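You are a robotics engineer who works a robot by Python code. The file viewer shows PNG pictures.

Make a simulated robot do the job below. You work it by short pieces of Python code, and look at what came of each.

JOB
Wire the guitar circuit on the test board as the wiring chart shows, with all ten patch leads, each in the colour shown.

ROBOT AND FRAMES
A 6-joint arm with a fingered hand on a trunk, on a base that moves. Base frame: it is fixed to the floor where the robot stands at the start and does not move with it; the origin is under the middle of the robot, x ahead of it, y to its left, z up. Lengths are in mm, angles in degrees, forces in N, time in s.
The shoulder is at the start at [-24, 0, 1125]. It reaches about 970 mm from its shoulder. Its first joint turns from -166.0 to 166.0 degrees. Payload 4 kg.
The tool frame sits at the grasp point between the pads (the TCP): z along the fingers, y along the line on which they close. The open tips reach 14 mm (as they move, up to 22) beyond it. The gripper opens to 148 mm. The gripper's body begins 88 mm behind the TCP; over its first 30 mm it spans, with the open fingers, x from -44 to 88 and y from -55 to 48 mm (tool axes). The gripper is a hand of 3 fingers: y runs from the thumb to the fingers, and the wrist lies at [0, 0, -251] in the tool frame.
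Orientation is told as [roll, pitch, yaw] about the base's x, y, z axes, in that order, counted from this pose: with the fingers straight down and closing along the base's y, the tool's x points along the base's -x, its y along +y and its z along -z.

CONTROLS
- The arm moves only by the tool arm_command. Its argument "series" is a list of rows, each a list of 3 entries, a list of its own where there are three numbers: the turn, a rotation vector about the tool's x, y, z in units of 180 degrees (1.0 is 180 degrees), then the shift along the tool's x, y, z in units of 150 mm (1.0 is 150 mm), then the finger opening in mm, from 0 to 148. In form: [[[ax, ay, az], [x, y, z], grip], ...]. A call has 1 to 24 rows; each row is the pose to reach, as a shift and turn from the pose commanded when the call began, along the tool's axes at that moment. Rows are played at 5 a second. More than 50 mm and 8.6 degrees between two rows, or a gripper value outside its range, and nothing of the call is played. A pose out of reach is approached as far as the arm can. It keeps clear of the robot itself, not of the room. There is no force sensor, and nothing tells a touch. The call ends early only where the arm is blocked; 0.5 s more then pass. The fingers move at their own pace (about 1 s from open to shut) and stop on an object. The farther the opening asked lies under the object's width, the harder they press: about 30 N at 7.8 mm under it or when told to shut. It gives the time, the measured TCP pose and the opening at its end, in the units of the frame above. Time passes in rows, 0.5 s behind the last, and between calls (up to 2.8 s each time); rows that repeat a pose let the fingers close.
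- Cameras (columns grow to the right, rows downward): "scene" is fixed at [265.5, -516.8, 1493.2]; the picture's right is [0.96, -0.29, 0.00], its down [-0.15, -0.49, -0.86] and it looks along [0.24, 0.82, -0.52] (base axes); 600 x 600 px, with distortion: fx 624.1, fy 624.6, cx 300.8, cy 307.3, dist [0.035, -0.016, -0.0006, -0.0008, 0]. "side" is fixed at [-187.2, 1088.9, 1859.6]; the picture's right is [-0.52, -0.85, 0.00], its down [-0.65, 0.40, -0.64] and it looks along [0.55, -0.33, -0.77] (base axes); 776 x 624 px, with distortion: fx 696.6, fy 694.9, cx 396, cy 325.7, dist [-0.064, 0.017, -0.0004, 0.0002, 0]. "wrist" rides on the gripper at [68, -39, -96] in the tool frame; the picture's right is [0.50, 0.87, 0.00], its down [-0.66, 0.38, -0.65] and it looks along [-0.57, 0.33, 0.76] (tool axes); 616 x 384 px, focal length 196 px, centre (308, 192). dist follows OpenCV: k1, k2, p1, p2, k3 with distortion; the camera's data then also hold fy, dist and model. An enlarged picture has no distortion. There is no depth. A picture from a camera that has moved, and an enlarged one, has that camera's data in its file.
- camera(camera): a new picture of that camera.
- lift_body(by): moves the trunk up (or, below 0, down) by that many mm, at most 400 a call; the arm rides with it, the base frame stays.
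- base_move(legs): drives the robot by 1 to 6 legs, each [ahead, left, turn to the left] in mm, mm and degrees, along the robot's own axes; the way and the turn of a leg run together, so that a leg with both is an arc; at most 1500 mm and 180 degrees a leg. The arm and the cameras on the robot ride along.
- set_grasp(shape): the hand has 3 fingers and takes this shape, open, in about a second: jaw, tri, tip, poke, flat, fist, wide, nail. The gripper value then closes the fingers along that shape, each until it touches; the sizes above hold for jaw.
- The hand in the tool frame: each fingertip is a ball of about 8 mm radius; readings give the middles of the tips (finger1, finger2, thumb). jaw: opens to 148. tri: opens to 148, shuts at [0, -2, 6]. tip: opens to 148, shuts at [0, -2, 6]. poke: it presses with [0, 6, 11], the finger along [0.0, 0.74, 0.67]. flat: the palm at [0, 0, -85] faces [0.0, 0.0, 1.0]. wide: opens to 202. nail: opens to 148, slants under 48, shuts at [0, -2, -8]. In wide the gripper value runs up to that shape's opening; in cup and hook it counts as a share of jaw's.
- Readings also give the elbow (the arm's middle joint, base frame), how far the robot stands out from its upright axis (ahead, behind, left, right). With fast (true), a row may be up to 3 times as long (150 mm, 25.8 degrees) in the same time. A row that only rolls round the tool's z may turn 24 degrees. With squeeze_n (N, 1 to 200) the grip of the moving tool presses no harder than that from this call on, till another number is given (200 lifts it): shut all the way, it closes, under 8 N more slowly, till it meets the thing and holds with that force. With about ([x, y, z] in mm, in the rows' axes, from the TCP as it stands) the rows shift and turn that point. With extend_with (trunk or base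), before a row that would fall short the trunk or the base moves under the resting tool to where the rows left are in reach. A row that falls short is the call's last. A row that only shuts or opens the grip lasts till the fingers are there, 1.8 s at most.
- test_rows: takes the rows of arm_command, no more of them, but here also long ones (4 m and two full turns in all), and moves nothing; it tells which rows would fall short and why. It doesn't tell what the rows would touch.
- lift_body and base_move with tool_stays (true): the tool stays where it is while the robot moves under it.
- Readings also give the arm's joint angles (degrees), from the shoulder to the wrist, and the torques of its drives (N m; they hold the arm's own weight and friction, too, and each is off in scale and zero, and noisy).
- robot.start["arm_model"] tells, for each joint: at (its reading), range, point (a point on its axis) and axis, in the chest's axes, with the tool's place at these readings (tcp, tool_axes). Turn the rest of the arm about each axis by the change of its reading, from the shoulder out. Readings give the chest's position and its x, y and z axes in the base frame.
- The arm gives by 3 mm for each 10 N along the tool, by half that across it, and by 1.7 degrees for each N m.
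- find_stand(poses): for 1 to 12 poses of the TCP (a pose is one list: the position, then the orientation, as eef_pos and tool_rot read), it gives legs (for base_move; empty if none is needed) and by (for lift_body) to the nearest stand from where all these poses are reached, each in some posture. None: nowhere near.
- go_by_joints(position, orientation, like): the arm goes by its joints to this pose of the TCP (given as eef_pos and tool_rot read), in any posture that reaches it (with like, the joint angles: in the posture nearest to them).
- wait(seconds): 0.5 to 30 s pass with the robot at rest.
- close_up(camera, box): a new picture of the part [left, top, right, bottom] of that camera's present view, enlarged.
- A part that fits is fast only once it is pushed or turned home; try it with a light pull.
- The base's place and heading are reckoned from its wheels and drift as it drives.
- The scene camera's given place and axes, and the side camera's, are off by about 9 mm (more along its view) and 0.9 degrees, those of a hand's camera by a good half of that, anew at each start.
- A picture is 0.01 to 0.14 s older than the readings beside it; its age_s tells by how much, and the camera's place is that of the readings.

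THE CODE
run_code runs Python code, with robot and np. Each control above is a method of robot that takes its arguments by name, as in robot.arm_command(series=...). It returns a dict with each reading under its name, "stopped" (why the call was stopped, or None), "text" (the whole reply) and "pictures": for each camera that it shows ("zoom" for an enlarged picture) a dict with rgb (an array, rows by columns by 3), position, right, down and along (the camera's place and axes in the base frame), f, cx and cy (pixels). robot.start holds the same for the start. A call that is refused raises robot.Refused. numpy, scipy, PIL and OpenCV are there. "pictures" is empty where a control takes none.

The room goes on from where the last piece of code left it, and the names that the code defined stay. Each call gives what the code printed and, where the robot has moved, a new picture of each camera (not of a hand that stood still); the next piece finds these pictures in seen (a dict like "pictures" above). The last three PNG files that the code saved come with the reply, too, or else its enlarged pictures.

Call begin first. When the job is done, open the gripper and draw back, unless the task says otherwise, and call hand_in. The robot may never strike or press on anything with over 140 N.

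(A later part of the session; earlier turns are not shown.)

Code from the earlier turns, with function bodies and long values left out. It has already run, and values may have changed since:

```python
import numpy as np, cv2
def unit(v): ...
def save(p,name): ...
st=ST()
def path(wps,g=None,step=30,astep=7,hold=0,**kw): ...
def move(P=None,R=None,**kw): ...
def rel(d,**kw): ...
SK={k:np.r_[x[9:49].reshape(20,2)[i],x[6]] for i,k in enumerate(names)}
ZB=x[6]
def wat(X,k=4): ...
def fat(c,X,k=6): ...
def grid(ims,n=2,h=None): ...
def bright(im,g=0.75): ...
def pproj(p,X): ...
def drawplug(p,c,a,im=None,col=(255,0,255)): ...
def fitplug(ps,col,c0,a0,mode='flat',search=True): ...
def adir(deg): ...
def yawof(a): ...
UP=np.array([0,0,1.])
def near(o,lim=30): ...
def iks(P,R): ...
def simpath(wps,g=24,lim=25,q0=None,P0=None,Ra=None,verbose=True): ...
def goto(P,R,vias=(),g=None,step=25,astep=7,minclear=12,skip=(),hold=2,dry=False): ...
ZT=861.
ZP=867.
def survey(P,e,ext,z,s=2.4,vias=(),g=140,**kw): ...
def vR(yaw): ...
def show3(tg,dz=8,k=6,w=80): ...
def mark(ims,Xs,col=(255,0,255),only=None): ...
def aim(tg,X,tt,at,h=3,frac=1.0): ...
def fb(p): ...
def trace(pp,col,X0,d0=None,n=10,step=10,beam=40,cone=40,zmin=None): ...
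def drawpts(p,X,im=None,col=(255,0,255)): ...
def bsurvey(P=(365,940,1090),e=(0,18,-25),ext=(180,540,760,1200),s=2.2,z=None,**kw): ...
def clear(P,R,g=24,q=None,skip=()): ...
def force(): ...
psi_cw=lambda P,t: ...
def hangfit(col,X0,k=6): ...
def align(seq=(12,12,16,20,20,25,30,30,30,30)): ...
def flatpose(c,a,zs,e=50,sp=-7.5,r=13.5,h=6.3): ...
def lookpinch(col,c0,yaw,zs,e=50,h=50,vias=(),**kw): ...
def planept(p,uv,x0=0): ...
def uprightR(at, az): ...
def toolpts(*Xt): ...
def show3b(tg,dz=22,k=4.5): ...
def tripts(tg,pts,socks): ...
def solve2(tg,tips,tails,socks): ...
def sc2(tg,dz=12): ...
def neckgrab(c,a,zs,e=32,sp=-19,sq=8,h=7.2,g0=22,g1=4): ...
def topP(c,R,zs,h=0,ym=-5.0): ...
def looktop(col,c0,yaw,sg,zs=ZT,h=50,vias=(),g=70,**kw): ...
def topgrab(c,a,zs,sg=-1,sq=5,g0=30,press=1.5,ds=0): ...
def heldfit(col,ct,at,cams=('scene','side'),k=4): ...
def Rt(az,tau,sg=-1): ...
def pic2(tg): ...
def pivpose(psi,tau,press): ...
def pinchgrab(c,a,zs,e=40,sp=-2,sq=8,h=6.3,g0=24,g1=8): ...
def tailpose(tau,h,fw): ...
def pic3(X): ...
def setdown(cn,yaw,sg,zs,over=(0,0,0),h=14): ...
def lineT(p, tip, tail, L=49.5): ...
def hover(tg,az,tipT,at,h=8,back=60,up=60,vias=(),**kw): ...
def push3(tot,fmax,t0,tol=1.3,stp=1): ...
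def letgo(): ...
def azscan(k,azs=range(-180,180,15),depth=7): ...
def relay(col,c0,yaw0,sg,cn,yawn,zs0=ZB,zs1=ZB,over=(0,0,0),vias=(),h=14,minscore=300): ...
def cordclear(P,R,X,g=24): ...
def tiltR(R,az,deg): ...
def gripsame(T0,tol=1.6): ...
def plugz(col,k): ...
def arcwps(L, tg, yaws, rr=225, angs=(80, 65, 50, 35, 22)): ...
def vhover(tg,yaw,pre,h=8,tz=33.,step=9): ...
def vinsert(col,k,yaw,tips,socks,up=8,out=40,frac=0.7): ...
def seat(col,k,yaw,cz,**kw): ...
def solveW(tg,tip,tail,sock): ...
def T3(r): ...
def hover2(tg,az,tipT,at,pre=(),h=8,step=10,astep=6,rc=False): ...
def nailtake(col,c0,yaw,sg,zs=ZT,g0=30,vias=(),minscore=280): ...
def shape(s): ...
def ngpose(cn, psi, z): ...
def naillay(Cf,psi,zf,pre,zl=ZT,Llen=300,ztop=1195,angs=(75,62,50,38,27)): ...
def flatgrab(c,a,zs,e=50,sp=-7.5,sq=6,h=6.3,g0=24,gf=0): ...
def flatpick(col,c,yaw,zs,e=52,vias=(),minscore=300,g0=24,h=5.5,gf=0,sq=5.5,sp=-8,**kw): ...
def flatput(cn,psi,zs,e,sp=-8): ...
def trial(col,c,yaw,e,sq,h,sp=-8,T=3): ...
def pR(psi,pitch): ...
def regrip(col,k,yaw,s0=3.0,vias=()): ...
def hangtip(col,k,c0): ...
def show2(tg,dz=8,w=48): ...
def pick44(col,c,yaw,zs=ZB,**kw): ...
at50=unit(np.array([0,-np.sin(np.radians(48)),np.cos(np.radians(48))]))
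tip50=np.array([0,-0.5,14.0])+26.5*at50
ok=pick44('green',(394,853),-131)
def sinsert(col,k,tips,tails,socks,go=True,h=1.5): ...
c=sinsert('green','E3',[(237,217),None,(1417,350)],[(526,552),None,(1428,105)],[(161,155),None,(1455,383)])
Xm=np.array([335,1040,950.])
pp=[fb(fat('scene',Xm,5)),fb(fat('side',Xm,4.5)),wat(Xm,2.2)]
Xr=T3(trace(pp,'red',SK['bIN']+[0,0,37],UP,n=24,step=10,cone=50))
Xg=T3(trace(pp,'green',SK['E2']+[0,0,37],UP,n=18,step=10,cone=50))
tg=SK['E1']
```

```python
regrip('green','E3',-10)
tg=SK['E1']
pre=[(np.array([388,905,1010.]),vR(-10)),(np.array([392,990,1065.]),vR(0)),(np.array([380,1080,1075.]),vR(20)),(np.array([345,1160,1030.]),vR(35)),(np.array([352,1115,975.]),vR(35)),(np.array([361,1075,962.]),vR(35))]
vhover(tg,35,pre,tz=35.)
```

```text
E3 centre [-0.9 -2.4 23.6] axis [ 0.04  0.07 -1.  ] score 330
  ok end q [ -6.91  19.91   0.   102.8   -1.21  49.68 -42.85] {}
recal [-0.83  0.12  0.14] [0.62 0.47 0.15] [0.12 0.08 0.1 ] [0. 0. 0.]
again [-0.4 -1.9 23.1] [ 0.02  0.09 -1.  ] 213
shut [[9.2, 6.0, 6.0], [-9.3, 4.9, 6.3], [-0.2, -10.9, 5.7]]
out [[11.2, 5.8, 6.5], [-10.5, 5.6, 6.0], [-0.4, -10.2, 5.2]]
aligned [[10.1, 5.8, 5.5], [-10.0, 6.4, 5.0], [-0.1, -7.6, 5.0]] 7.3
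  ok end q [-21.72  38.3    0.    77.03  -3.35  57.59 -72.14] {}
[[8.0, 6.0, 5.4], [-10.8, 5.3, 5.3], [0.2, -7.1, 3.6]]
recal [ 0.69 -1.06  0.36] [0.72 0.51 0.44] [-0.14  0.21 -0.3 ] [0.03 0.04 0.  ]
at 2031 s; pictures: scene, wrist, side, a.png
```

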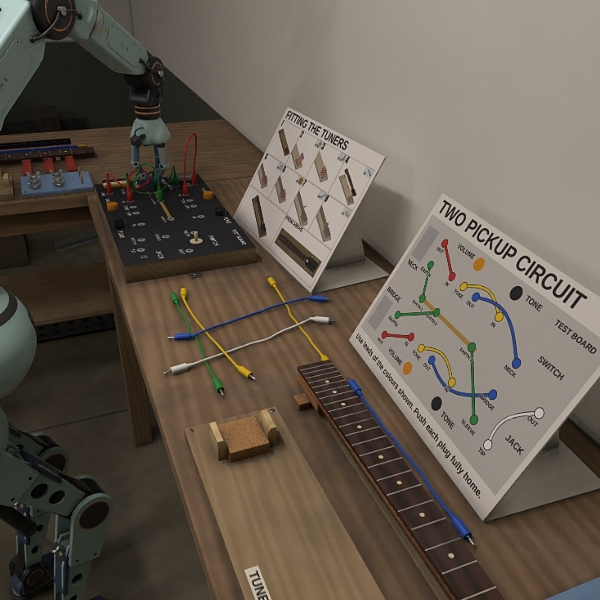

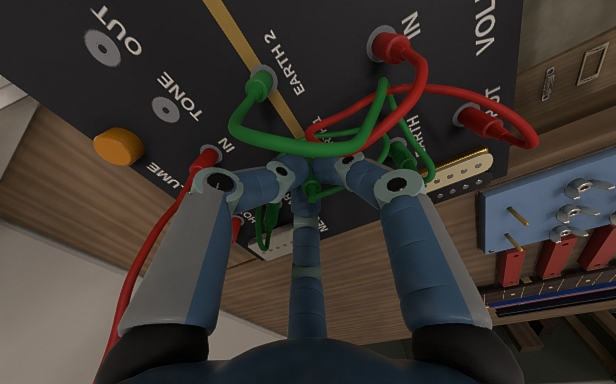

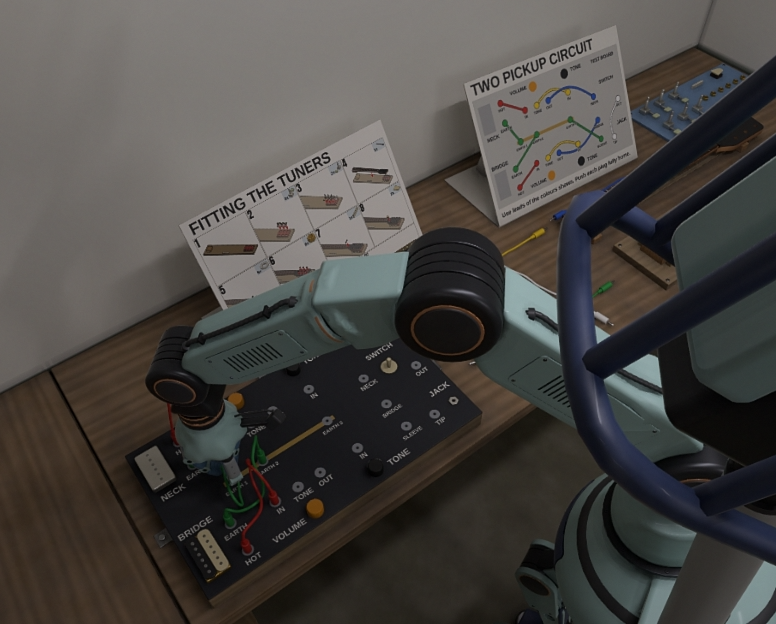

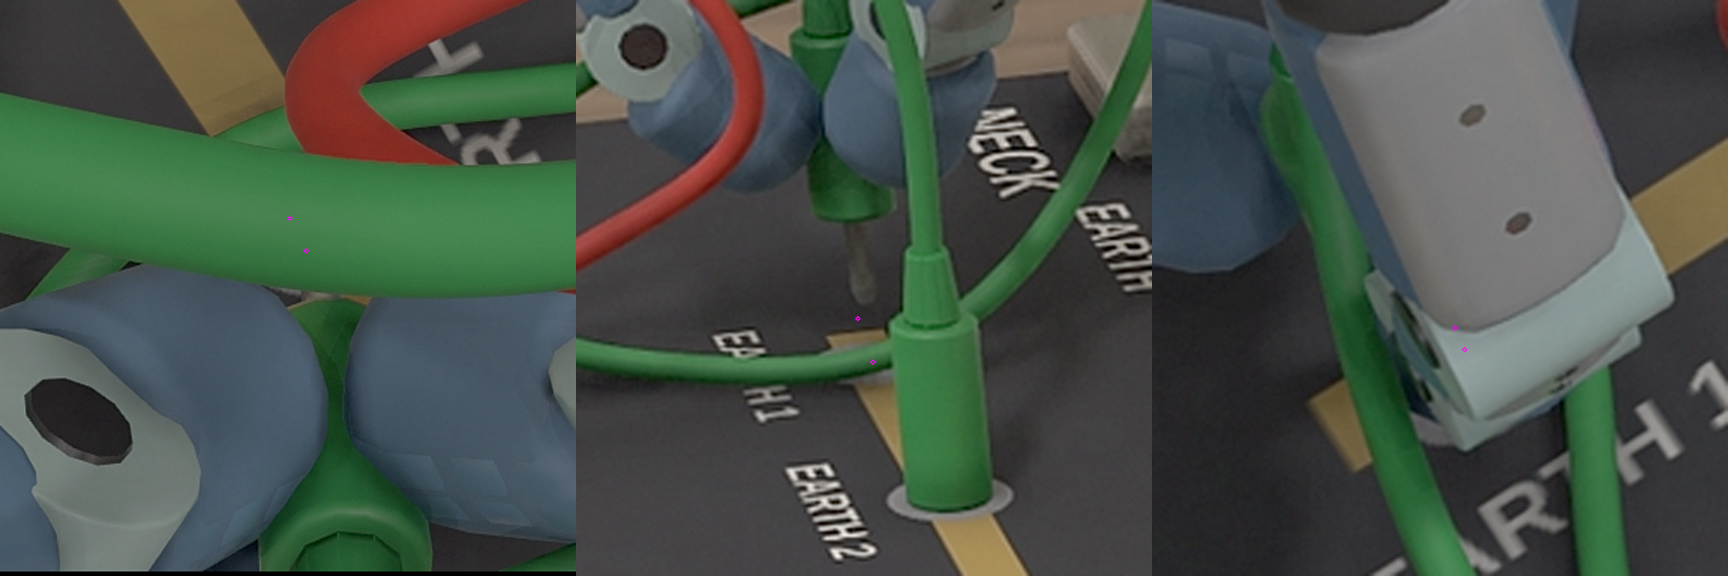

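```python
rel(adir(65)*13,step=3,hold=2)
ims=show3(tg,dz=8); save(np.hstack(mark(ims,[tg]+toolpts(np.array([0,0,35.])))),'a.png')
```

```text
at 2033 s; pictures: scene, wrist, side, a.png
```

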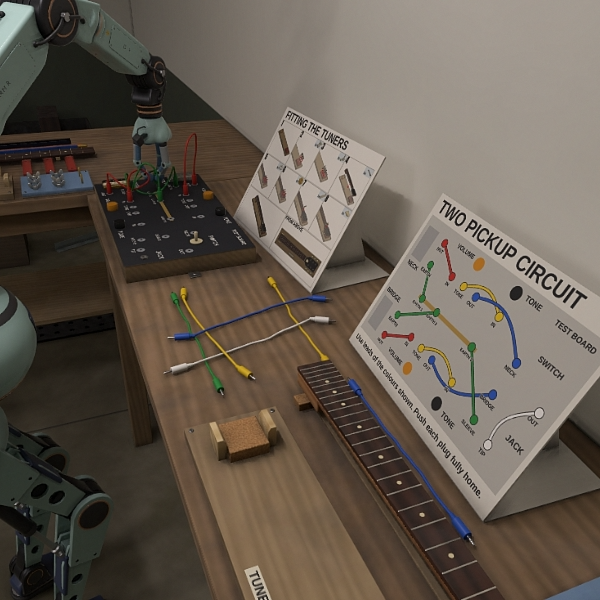

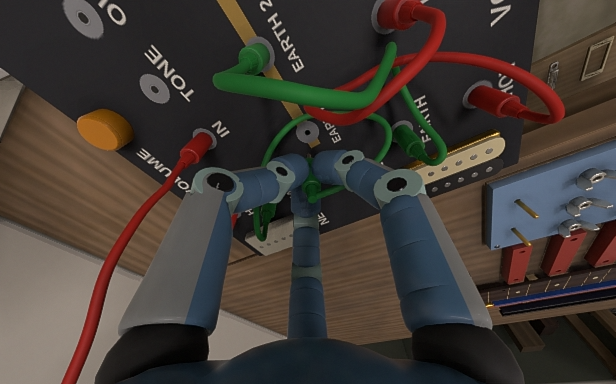

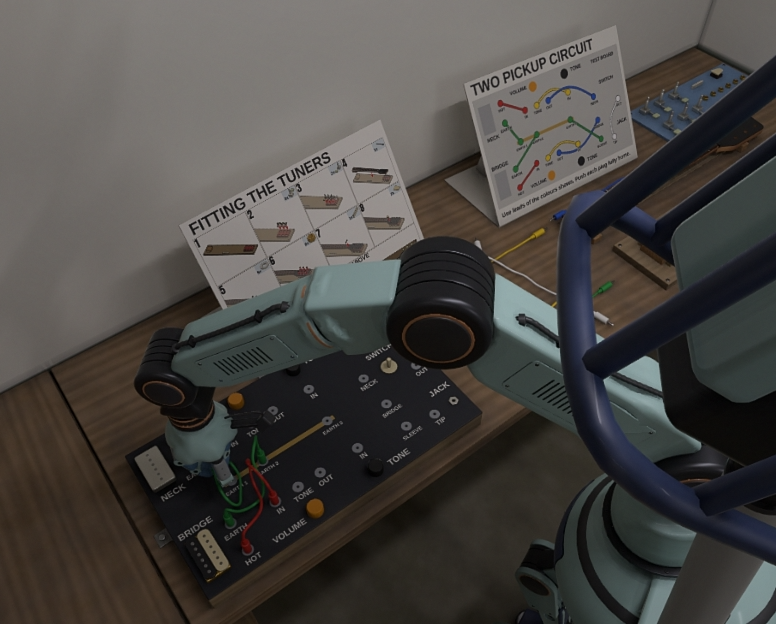

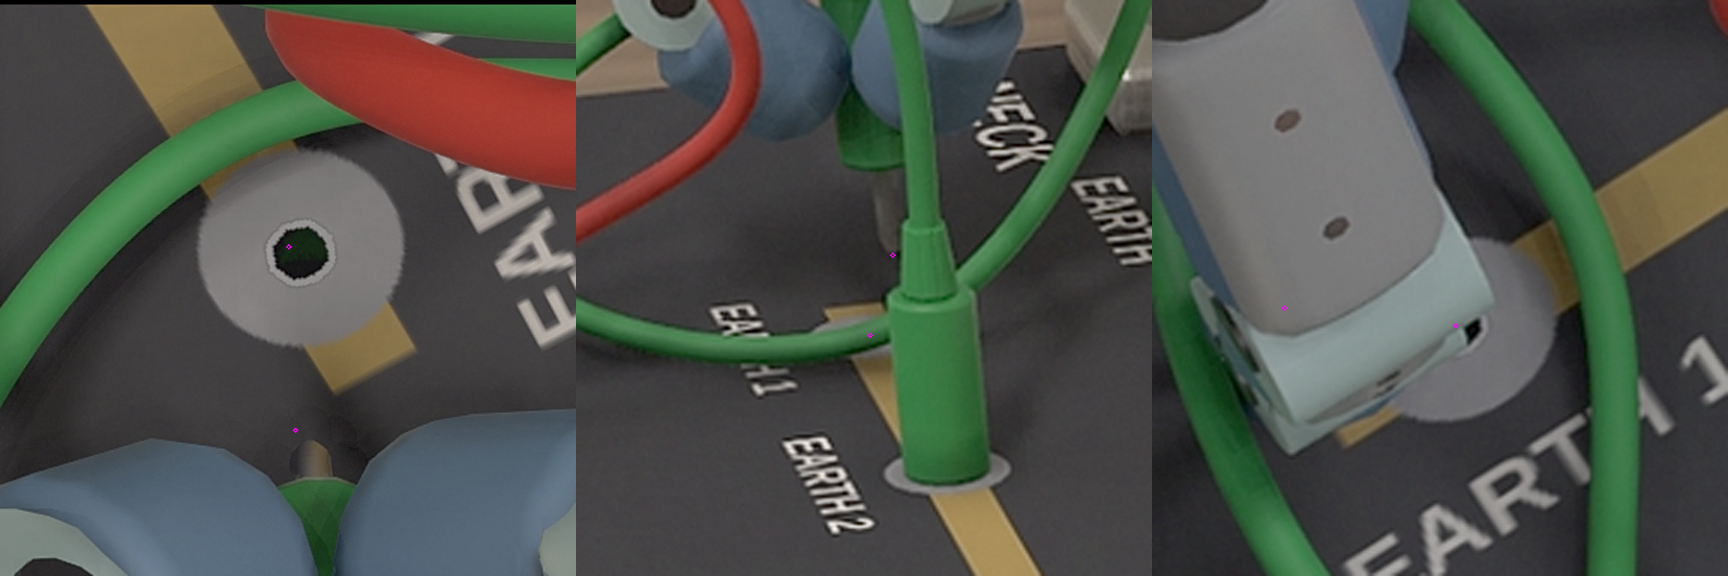

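```python
vinsert('green','E1',35,[(311,451),(889,251),None],[(300,253),None,None],up=4,out=45)
```

```text
tip-tg [ 4.95 13.28  7.45] res [0.27 0.27] tip tool [-0.68  1.1  34.84] ang [-2.  -1.3] world axis [-0.01  0.04 -1.  ]
2:0 4:0 6:1 8:3 10:4 12:4 14:9 16:9 18:12 20:11 22:12 24:13 26:18 [[8.0, 6.0, 5.4], [-10.4, 3.5, 4.5], [0.2, -7.1, 3.6]]
clear {'plugs': (18.2, 'f2')}
  ok end q [-21.71  39.05   0.    77.45  -3.4   56.42 -72.06] {'plugs': (20.1, 'f2')}
err [-0.9  0.4  0.1]
shut [[6.3, 3.7, 4.0], [-7.8, 4.6, 3.3], [-0.3, -7.8, 3.9]]
1.6:7 1.1:10 1.5:14 1.2:17 -0.3:21 [[7.0, 4.7, 3.1], [-7.8, 4.6, 3.3], [0.0, -7.6, 3.1]]
open [[22.2, 11.8, 6.3], [-21.2, 11.8, 6.1], [-0.4, -25.0, 5.6]] [-0.9 -0.7 -1.2]
E1 centre [-0.39  0.61 13.13] axis [ 0.01 -0.03 -1.  ] score 241
at 2059 s; pictures: scene, wrist, side, a.png
```

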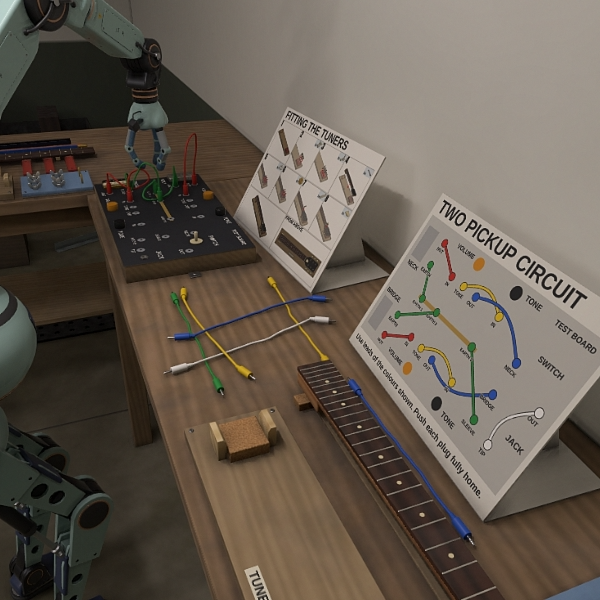

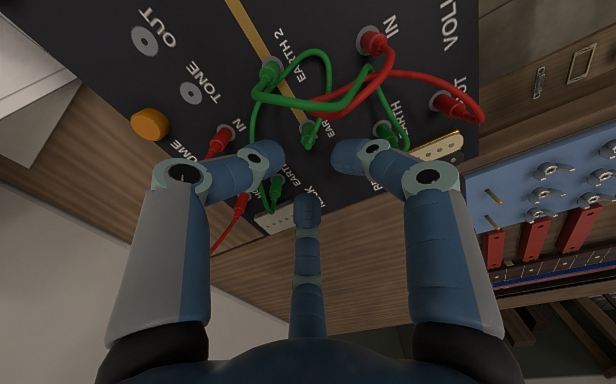

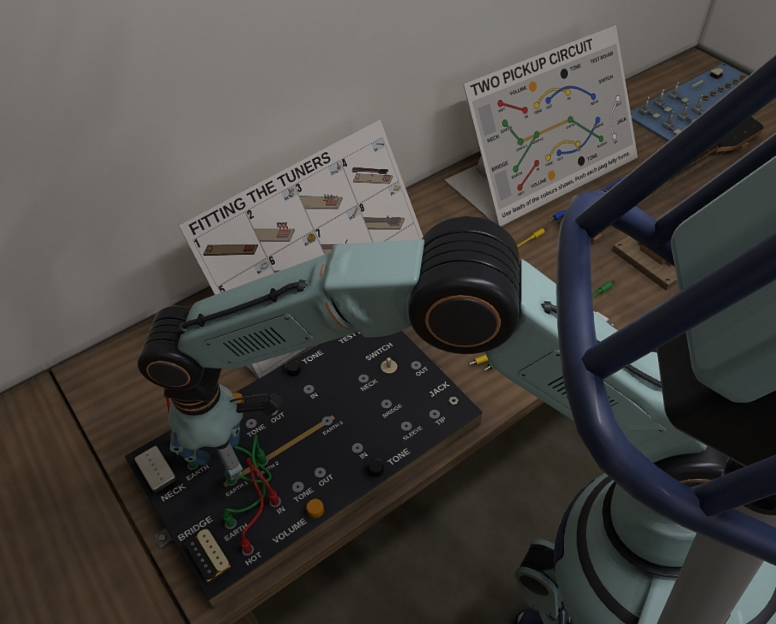

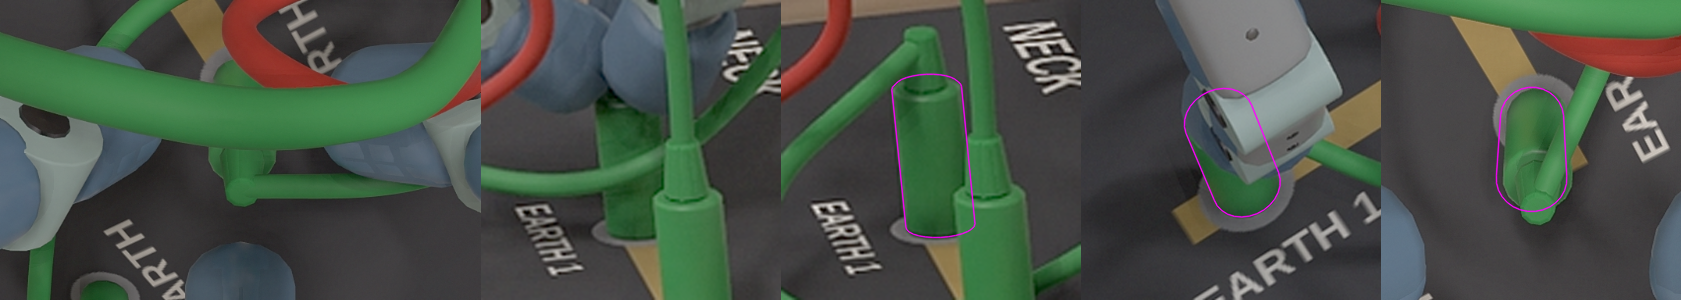

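```python
move(st.Pc+[3,8,60],step=8); move(st.Pc+[0,0,60],step=12)
c,a=nailtake('blue',(341,432),180,1,vias=[[380,900,1110],[370,600,1050]])
assert st.r['finger_gap']>10
p,cn=naillay((487,585),95,ZT,[(400,440,1000,180),(490,465,1120,170),(505,465,1195,150)])
c,a,s=fitplug([p],'blue',cn,adir(95),'flat'); print('laid',c,yawof(a),s); cB1=c; aB1=a
T=survey([425,430,1060],[0,15,-30],(280,680,240,660),ZP,s=2.0); save(T[1],'a.png')
```

```text
ok end q [  52.78   19.51    0.    126.71   12.38   29.69 -123.81] {}
plug [346.39 426.1  867.  ] yaw 173.0 score 368 {'table': (3.2, 'f0')} q [  52.9   20.     0.   126.2   12.9   29.6 -124.8]
recal [ 3.33 -0.09 -0.47] [0.54 0.32 0.56] [ 0.05 -0.3   0.5 ] [0.05 0.   0.  ]
down [-1.93 -1.72  2.05] [ 9.56 10.66  9.18]
shut 16.3 [[9.5, 6.9, -8.0], [-14.4, 8.5, -10.6], [-0.3, -14.5, -8.9]] [-0.23 -0.92  0.15]
lifted [[9.5, 6.9, -8.0], [-14.3, 8.7, -9.7], [-0.3, -14.5, -8.9]] 15.9
  ok end q [ 29.93  33.36   0.   102.23   6.22  37.92 -10.1 ] {}
[[9.5, 6.9, -8.0], [-14.0, 8.2, -9.8], [-0.3, -14.5, -8.9]]
[[8.9, 6.5, -9.5], [-14.0, 8.2, -9.8], [0.4, -15.2, -7.7]]
laid [488.92 585.36 867.  ] 102.77802212296227 338.1907789714808
  ok end q [ 52.47  23.84   0.    90.1    7.98  76.51 -86.39] {}
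at 2110 s; pictures: scene, wrist, side, b.png, a.png
```

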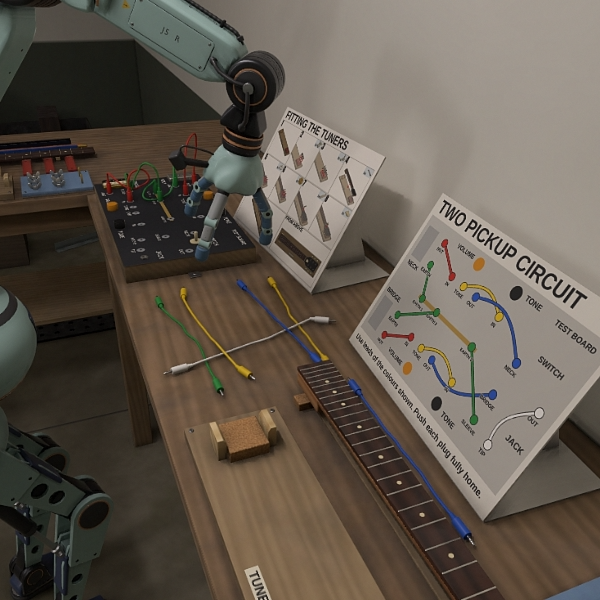

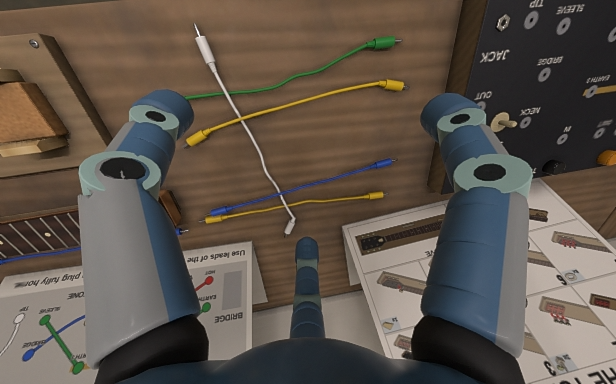

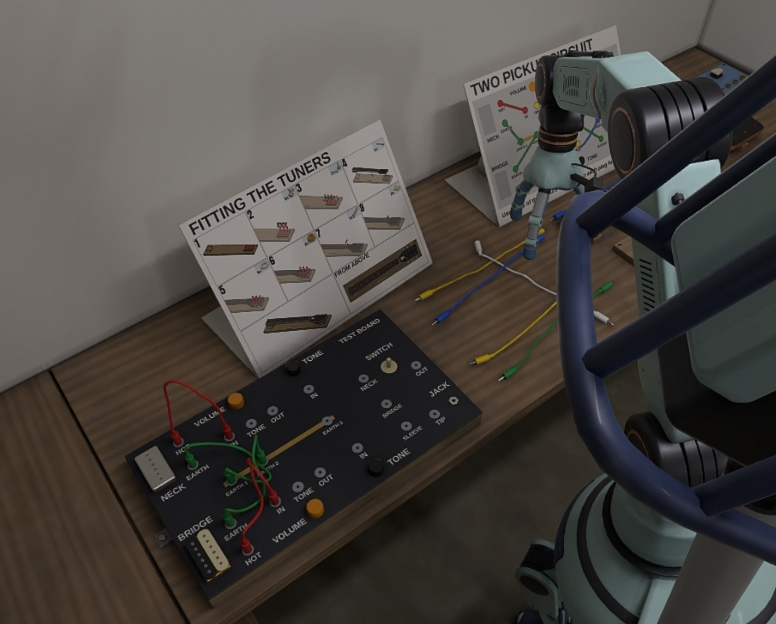

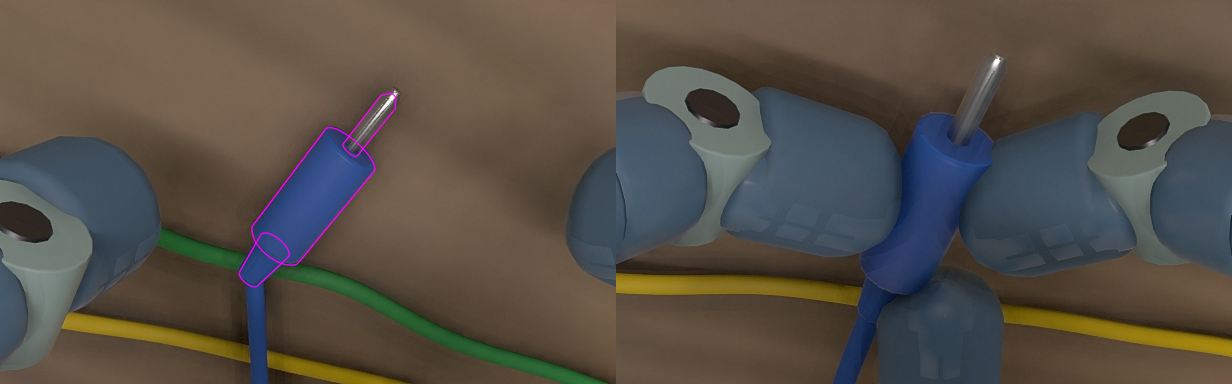

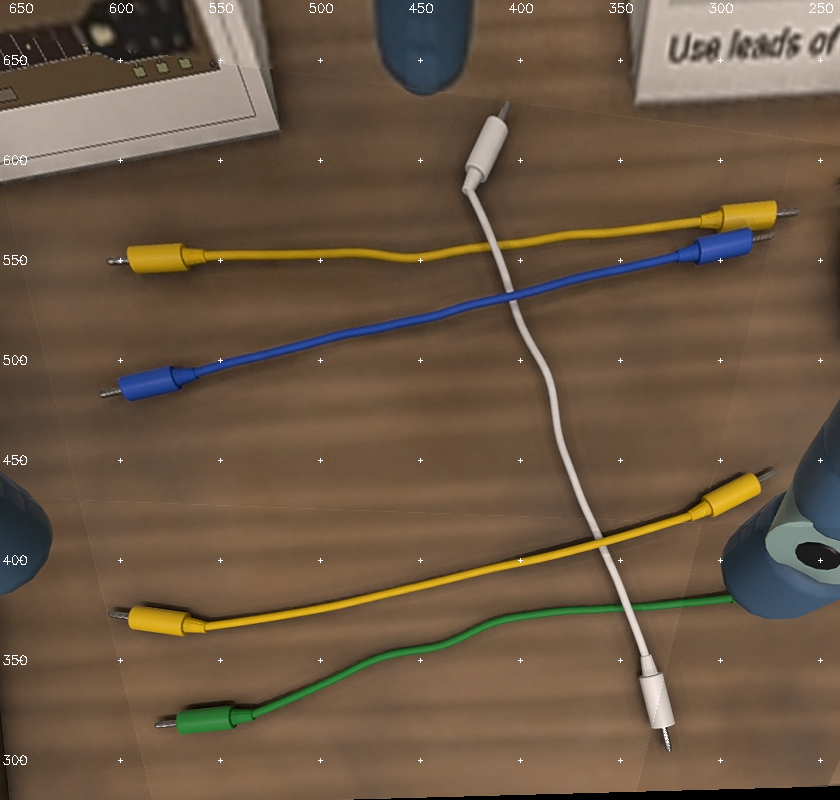

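```python
c,a=nailtake('yellow',(370,582),84,1)
assert st.r['finger_gap']>10
p,cn=naillay((345,815),108,ZB,[(380,520,1000,90),(405,410,1120,98),(420,370,1195,104)])
c,a,s=fitplug([p],'yellow',cn,adir(108),'flat'); print('laid',c,yawof(a),s); assert s>250
shape('tri')
ok=pick44('yellow',c[:2],yawof(a)); print(ok)
tg=SK['sBRIDGE']
if ok: hover2(tg,110,tip50,at50,[(np.array([348,808,965.]),pR(110,40)),(np.array([355,792,965.]),pR(110,80))],h=9)
```

```text
ok end q [ 30.67  18.04   0.   125.84   7.88  29.75  -1.77] {}
plug [369.32 579.97 867.  ] yaw 82.3 score 318 {'table': (3.2, 'f0'), 'tedge': (15.7, 'f2')} q [ 31.1  18.    0.  125.9   8.3  29.7  -2.5]
recal [-0.39 -0.29 -0.55] [0.18 0.7  0.51] [0.08 0.04 0.1 ] [0.04 0.05 0.  ]
down [-0.14 -1.53 -0.25] [6.87 7.74 6.5 ]
shut 14.1 [[11.1, 5.9, -8.5], [-11.7, 7.5, -9.2], [-0.4, -16.0, -7.9]] [-0.24 -1.63 -0.25]
lifted [[11.1, 5.9, -8.5], [-11.7, 7.5, -9.2], [-0.5, -16.5, -9.6]] 14.2
  ok end q [ -2.73  19.83   0.   117.7   -0.64  34.8   14.75] {}
[[11.1, 5.9, -8.5], [-11.7, 7.5, -9.2], [-0.5, -16.5, -9.6]]
[[11.1, 5.9, -8.5], [-12.2, 5.5, -8.9], [-0.5, -16.5, -9.6]]
laid [344.53 819.31 907.11] 115.86760765639328 346.03300316196834
pre {'board': (-0.0, 'f0'), 'switch': (24.8, 'f0')} [array([  21.,   33.,    0.,  115., -123.,  -59., -153.]), array([ 21.,  33.,   0., 115.,  57.,  59.,  27.])]
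  ok end q [ 23.98  26.97   0.   113.81  51.84  64.91  32.34] {}
plug [345.79 817.82 907.11] yaw 116.0 score 383 {'board': (-0.1, 'f1'), 'switch': (23.5, 'f0')} q [ 24.3  27.    0.  113.7  51.8  65.   32.7]
recal [1.07 0.14 0.07] [0.37 0.36 0.56] [-0.09  0.18 -0.37] [0. 0. 0.]
again [345.74 818.   907.11] 115.93934539713378
bias [ 1.2 -0.9  0.6] tips z [ 7.   7.2 26.6]
shut [[11.9, 5.4, 3.9], [-12.0, 4.9, 4.3], [0.2, -13.7, 3.9]] tips z [ 7.4  7.5 21.1]
lifted [[11.9, 5.4, 3.9], [-12.0, 4.9, 4.3], [0.2, -13.7, 3.9]]
True
  ok end q [-21.65  33.58   0.   106.29 -45.05  70.98 151.88] {}
[[11.3, 6.8, 3.7], [-12.0, 4.9, 4.3], [0.2, -12.6, 3.9]] [ 0.6 -0.3 -0.7] [-21.5  33.4   0.  106.8 -45.4  70.7 152.3]
at 2184 s; pictures: scene, wrist, side, b.png, a.png
```

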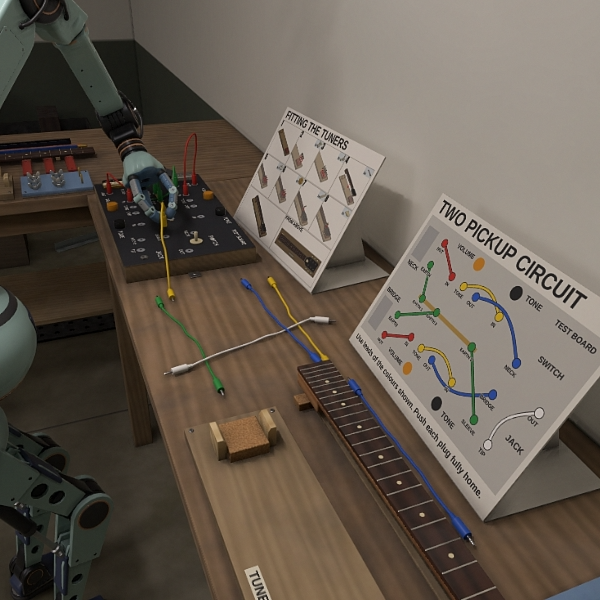

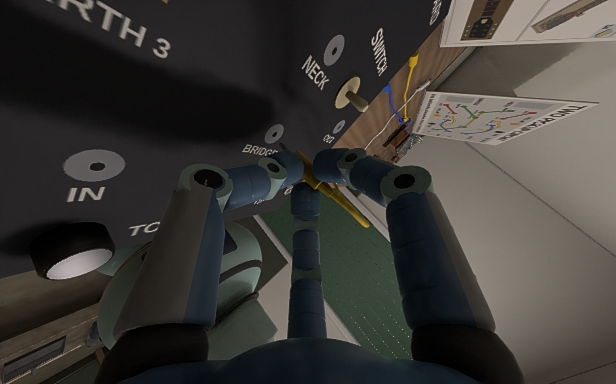

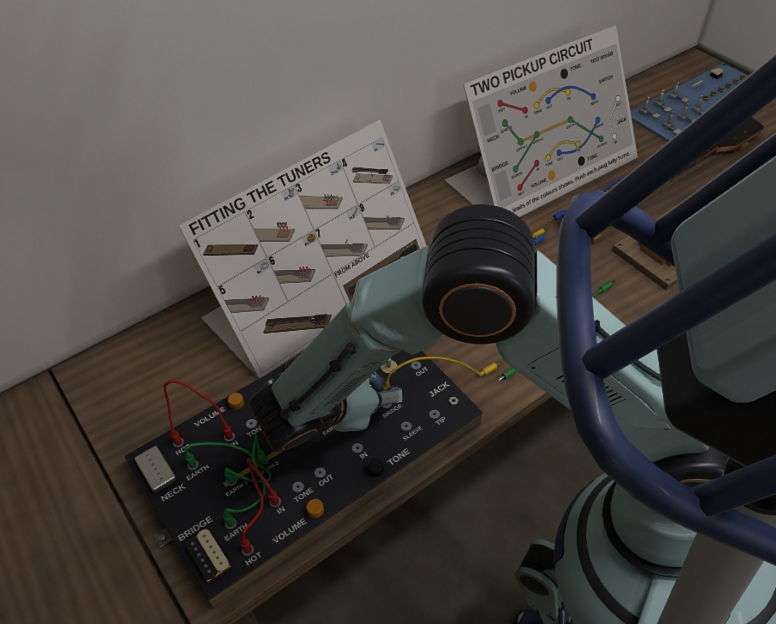

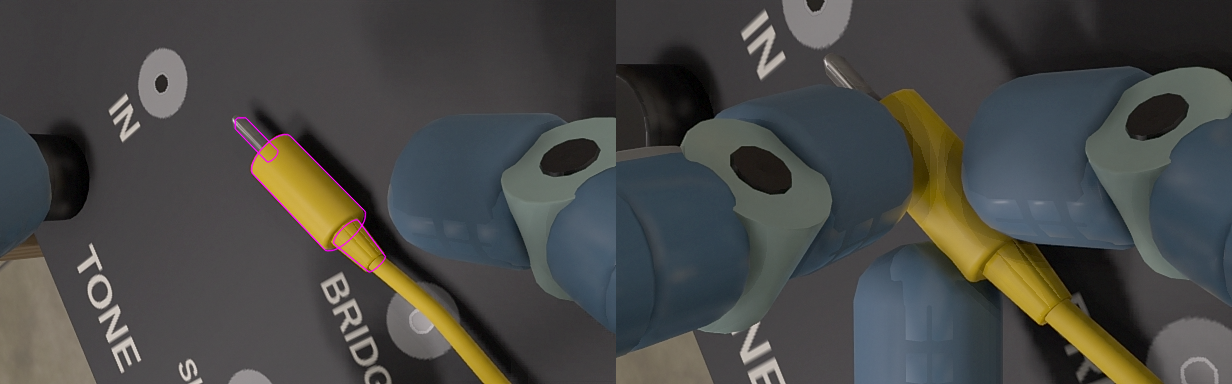

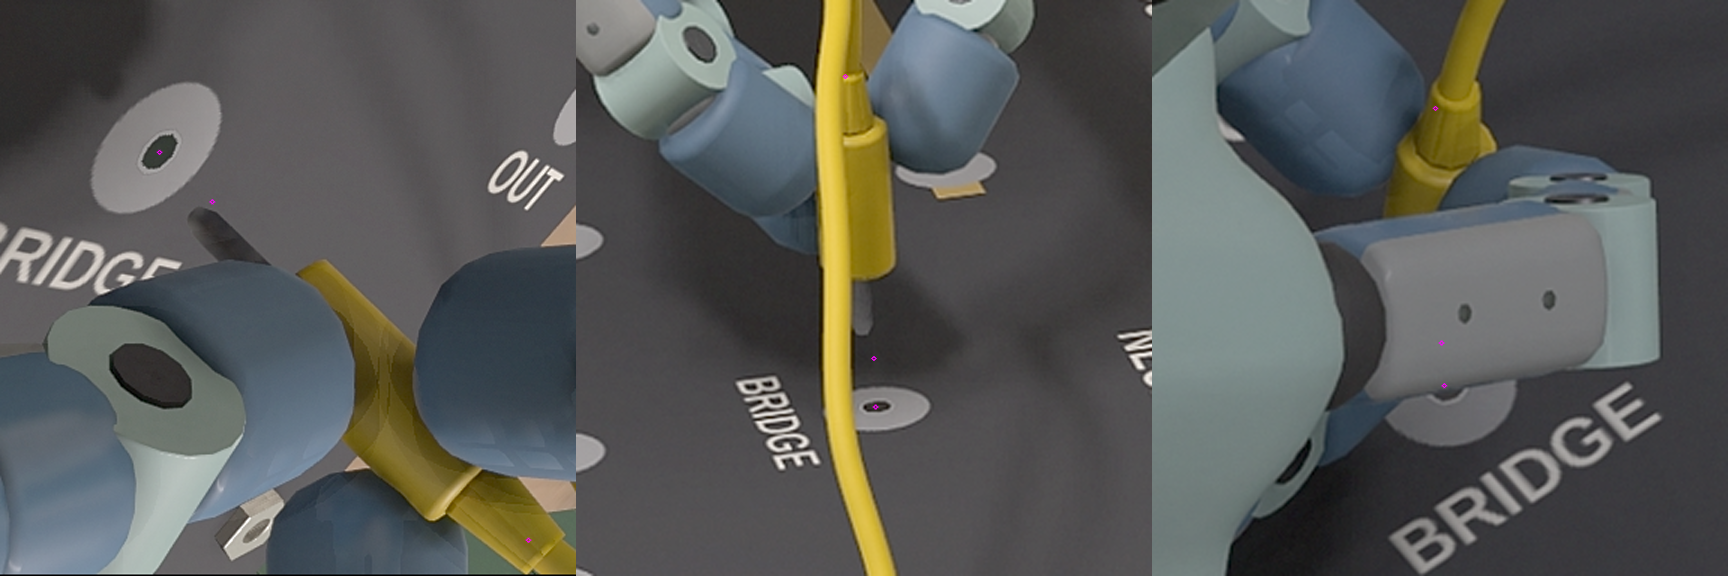

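```python
c=sinsert('yellow','sBRIDGE',[(194,212),(863,334),None],[(547,554),(851,75),(1457,92)],[(159,151),(876,407),(1445,384)]); print(c)
if c is not None:
    regrip('yellow','sBRIDGE',190)
    wps=[(np.array([365,745,1040.]),vR(190)),(np.array([375,690,1150.]),vR(190)),(np.array([375,740,1185.]),vR(180)),(np.array([360,810,1185.]),vR(160))]
    ok,q,w,qs=simpath(wps,10); assert ok
    path(wps,step=10,astep=4,hold=8); print(st.r['fingertips'])
    c,a,_=hangfit('yellow',np.array([342,762,977.]))
    pp=[fat('scene',np.array([400,1010,940.]),5),fat('side',np.array([400,1010,930.]),3.6)]
    save(grid([bright(p) for p in pp],2,500),'c.png')
```

```text
tip-tg [-0.68  4.99 10.96] [0.06 0.06] tail-tg [ 0.29 -2.96 59.65] [0.44 0.59 0.41] len 49.3 axis [-0.02  0.16 -0.99] tool [  0.67 -21.94  26.38] [ 0.03 -0.84  0.54]
-1 z 934.8 F -0.2 dtips 0.0 | -2 z 933.2 F -1.1 dtips 0.0 | -3 z 931.7 F -1.3 dtips 0.0 | -4 z 931.1 F -0.8 dtips 0.0 | 
-1 z 930.9 F -0.5 dtips 0.0 | -2 z 929.4 F 0.4 dtips 1.3 | -3 z 929.4 F 2.8 dtips 2.1 | -4 z 929.0 F 1.3 dtips 2.1 | -5 z 928.0 F 2.8 dtips 2.1 | -6 z 926.8 F 6.4 dtips 3.2 | 
depth 10.0 [[10.0, 6.1, 4.2], [-10.7, 4.0, 4.5], [0.3, -9.4, 3.7]]
open [[20.2, 10.4, 6.1], [-20.0, 11.1, 6.2], [-0.2, -22.6, 6.2]] [ 0.65 -1.09 -0.19]
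sBRIDGE centre [ 1.1 -2.9 23.4] axis [-0.03  0.07 -1.  ] score 252
[359.17 780.93 924.53]
sBRIDGE centre [ 1.1 -3.  23.4] axis [-0.03  0.08 -1.  ] score 252
  ok end q [  2.27  11.35   0.   116.84   0.44  44.14 106.95] {}
recal [0.69 0.45 0.31] [0.7  0.5  0.79] [-0.07 -0.19  0.  ] [0.01 0.04 0.  ]
again [ 0.9 -3.9 23.5] [-0.02  0.13 -0.99] 315
shut [[9.8, 5.2, 4.1], [-11.7, 7.3, 4.1], [-0.4, -10.3, 3.8]]
out [[9.5, 4.6, 4.3], [-11.4, 6.2, 4.1], [-0.4, -10.3, 3.8]]
aligned [[8.3, 4.9, 4.3], [-10.4, 6.2, 3.4], [0.2, -10.1, 4.2]] 14.4
  ok end q [ -1.23   1.36   0.    95.97  -0.17  75.   140.78] {}
[[8.3, 4.9, 4.3], [-10.4, 6.2, 3.4], [-0.2, -9.5, 2.9]]
hang [330.97 765.48 978.12] [ 0.02 -0.04 -1.  ] res [0.83 0.83] score 308
at 2230 s; pictures: scene, wrist, side, b.png, a.png, c.png
```

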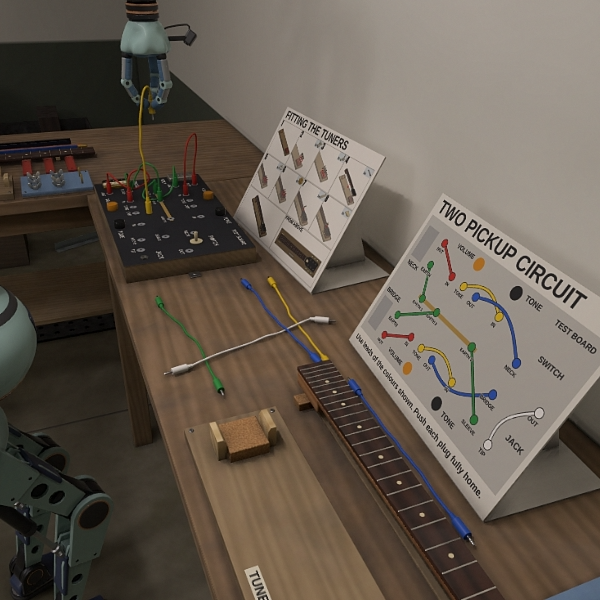

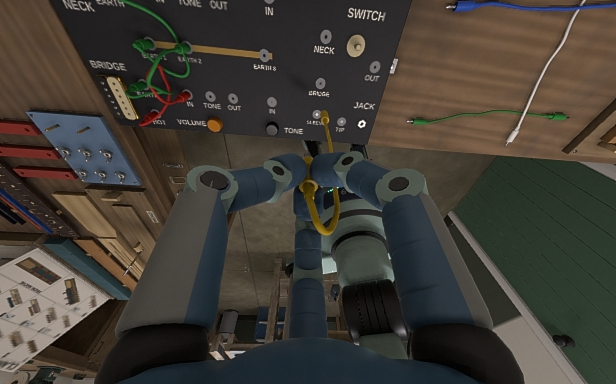

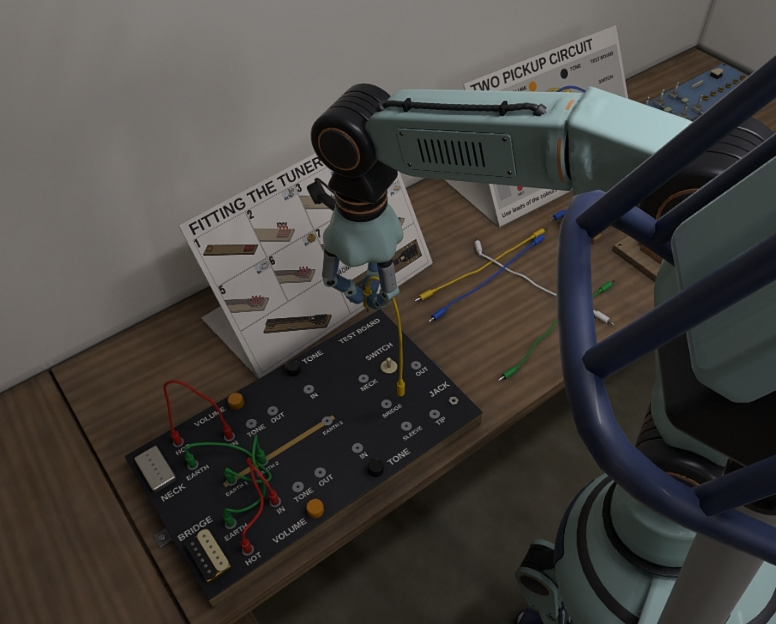

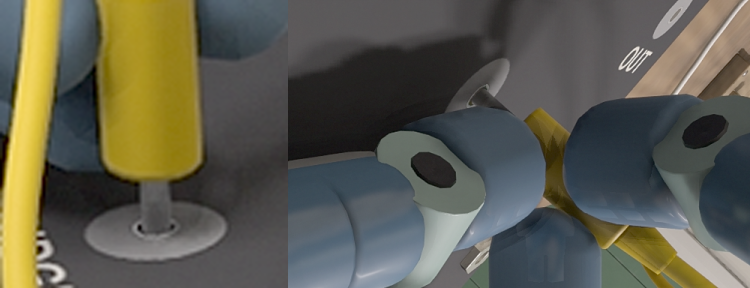

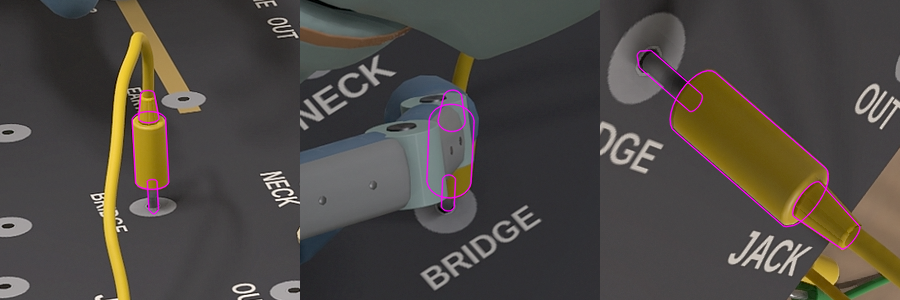

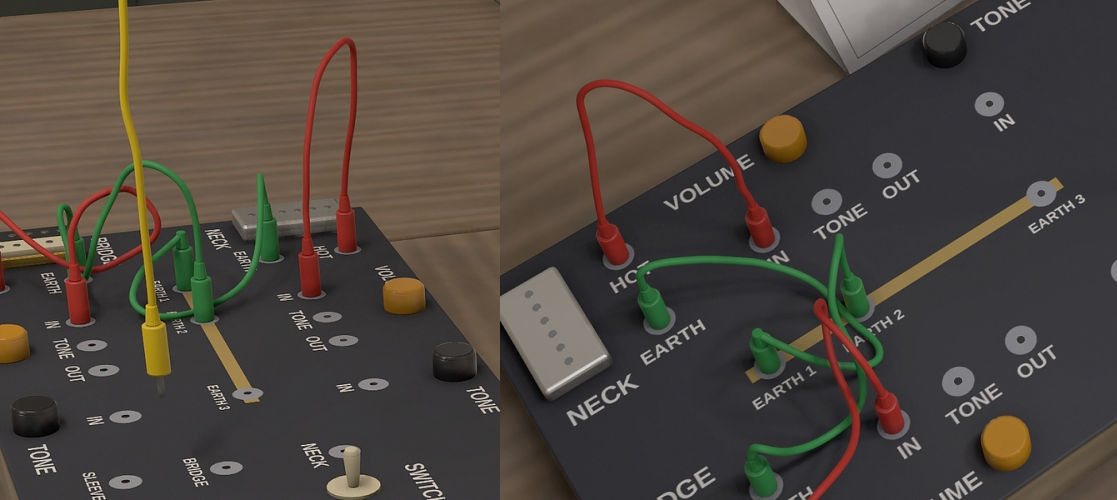

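```python
def landarc(L,tg,yaw0,yaw1,off,pts=((83,226),(135,198),(188,160),(225,118),(250,80))):
    # off: hanging pin tip minus TCP
    L=np.r_[L[:2],ZB]; d=unit(np.r_[(tg-L)[:2],0]); D=np.linalg.norm((tg-L)[:2])
    W=[(L-off+UP*25,vR(yaw0)),(L-off+UP*1,vR(yaw0))]
    pts=[p for p in pts if p[0]<D-5]
    for (u,h),yw in zip(pts,np.linspace(yaw0,yaw1,len(pts))): W.append((L+d*u+UP*h,vR(yw)))
    return W
tg=SK['nTONE']; off=c+a*26.5-st.P; print(off)
vhover(tg,146,landarc((337,747),tg,160,146,off),tz=35.)
```

```text
[ -27.69  -44.29 -232.86]
  ok end q [-12.02  38.72   0.    75.41  -1.86  58.38 166.41] {'plugs': (19.8, 'tip2')}
[[8.3, 4.9, 4.3], [-10.4, 6.2, 3.4], [0.3, -9.7, 3.5]]
recal [-0.57 -0.42  0.29] [0.47 0.07 0.68] [-0.03  0.14  0.  ] [0. 0. 0.]
at 2246 s; pictures: scene, wrist, side, a.png
```

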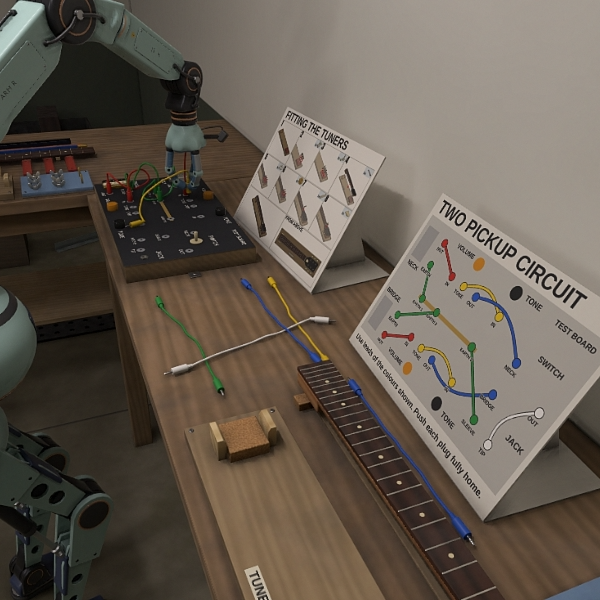

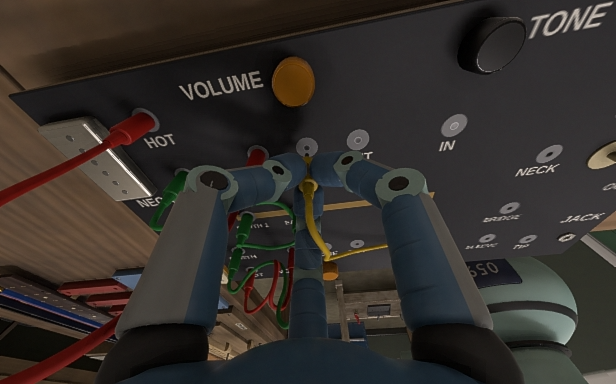

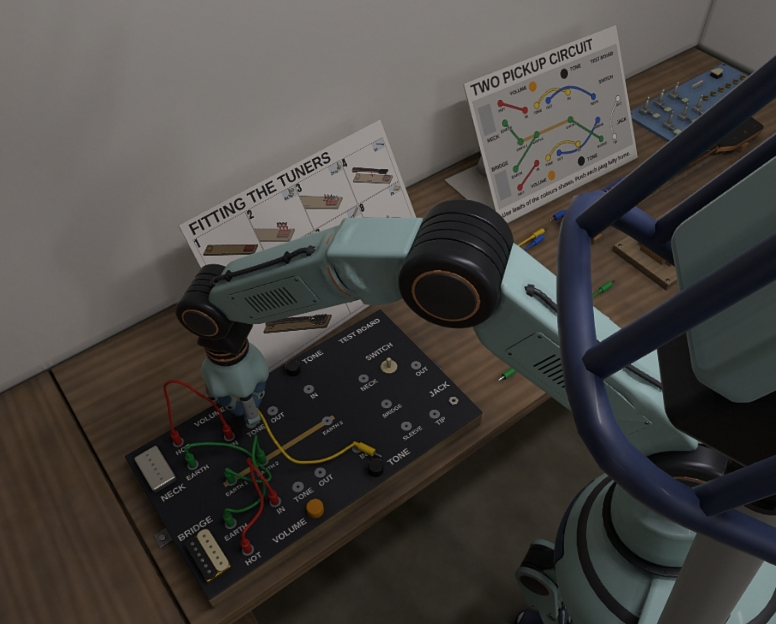

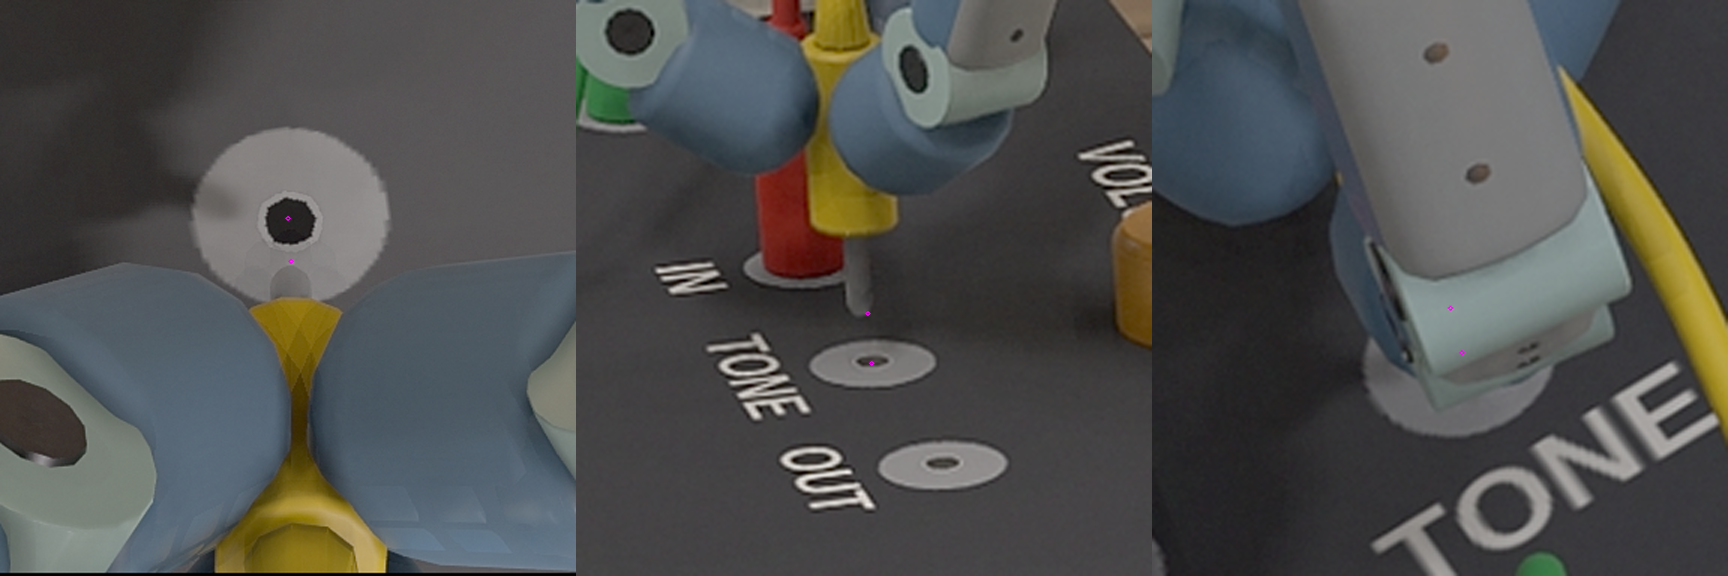

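```python
ok=vinsert('yellow','nTONE',146,[(291,277),(860,315),None],[(290,220),(872,362),None],up=4,out=45)
if ok:
    move(st.Pc+[0,-10,50],step=10); move(st.Pc+[-10,-30,60],step=12)
    T=bsurvey(P=(360,880,1100),e=(0,15,-25),ext=(230,520,740,1060),s=2.4); save(T[1],'b.png')
```

```text
tip-tg [-1.34 -0.02  7.16] res [0.17 0.17] tip tool [-1.19  0.55 35.29] ang [-1.  -2.2] world axis [-0.04  0.01 -1.  ]
2:-0 4:-0 6:2 8:3 10:3 12:4 14:7 16:9 18:13 20:10 22:11 24:16 [[8.3, 4.9, 4.3], [-10.4, 6.2, 3.4], [0.3, -9.7, 3.5]]
clear {'plugs': (11.5, 'tip2')}
  ok end q [-11.94  39.49   0.    75.98  -1.88  57.04 166.38] {'plugs': (11.6, 'tip2'), 'knobs': (24.5, 'tip2')}
err [-0.4  1.4  0.3]
shut [[8.3, 3.8, 6.0], [-6.6, 4.9, 7.6], [-0.4, -8.4, 5.4]]
1.8:4 1.4:9 -0.2:12 -0.5:15 0.5:19 0.3:21 [[6.5, 3.8, 5.9], [-5.9, 5.3, 6.9], [-0.4, -8.4, 5.4]]
open [[21.5, 12.7, 5.8], [-22.0, 13.1, 6.1], [0.3, -24.3, 6.2]] [-0.3  1.2 -0.9]
nTONE centre [ 0.02  0.69 13.67] axis [-0.01 -0.03 -1.  ] score 208
  ok end q [ -1.86  15.55   0.    91.85  12.72  73.76 -38.13] {}
at 2286 s; pictures: scene, wrist, side, a.png, b.png
```

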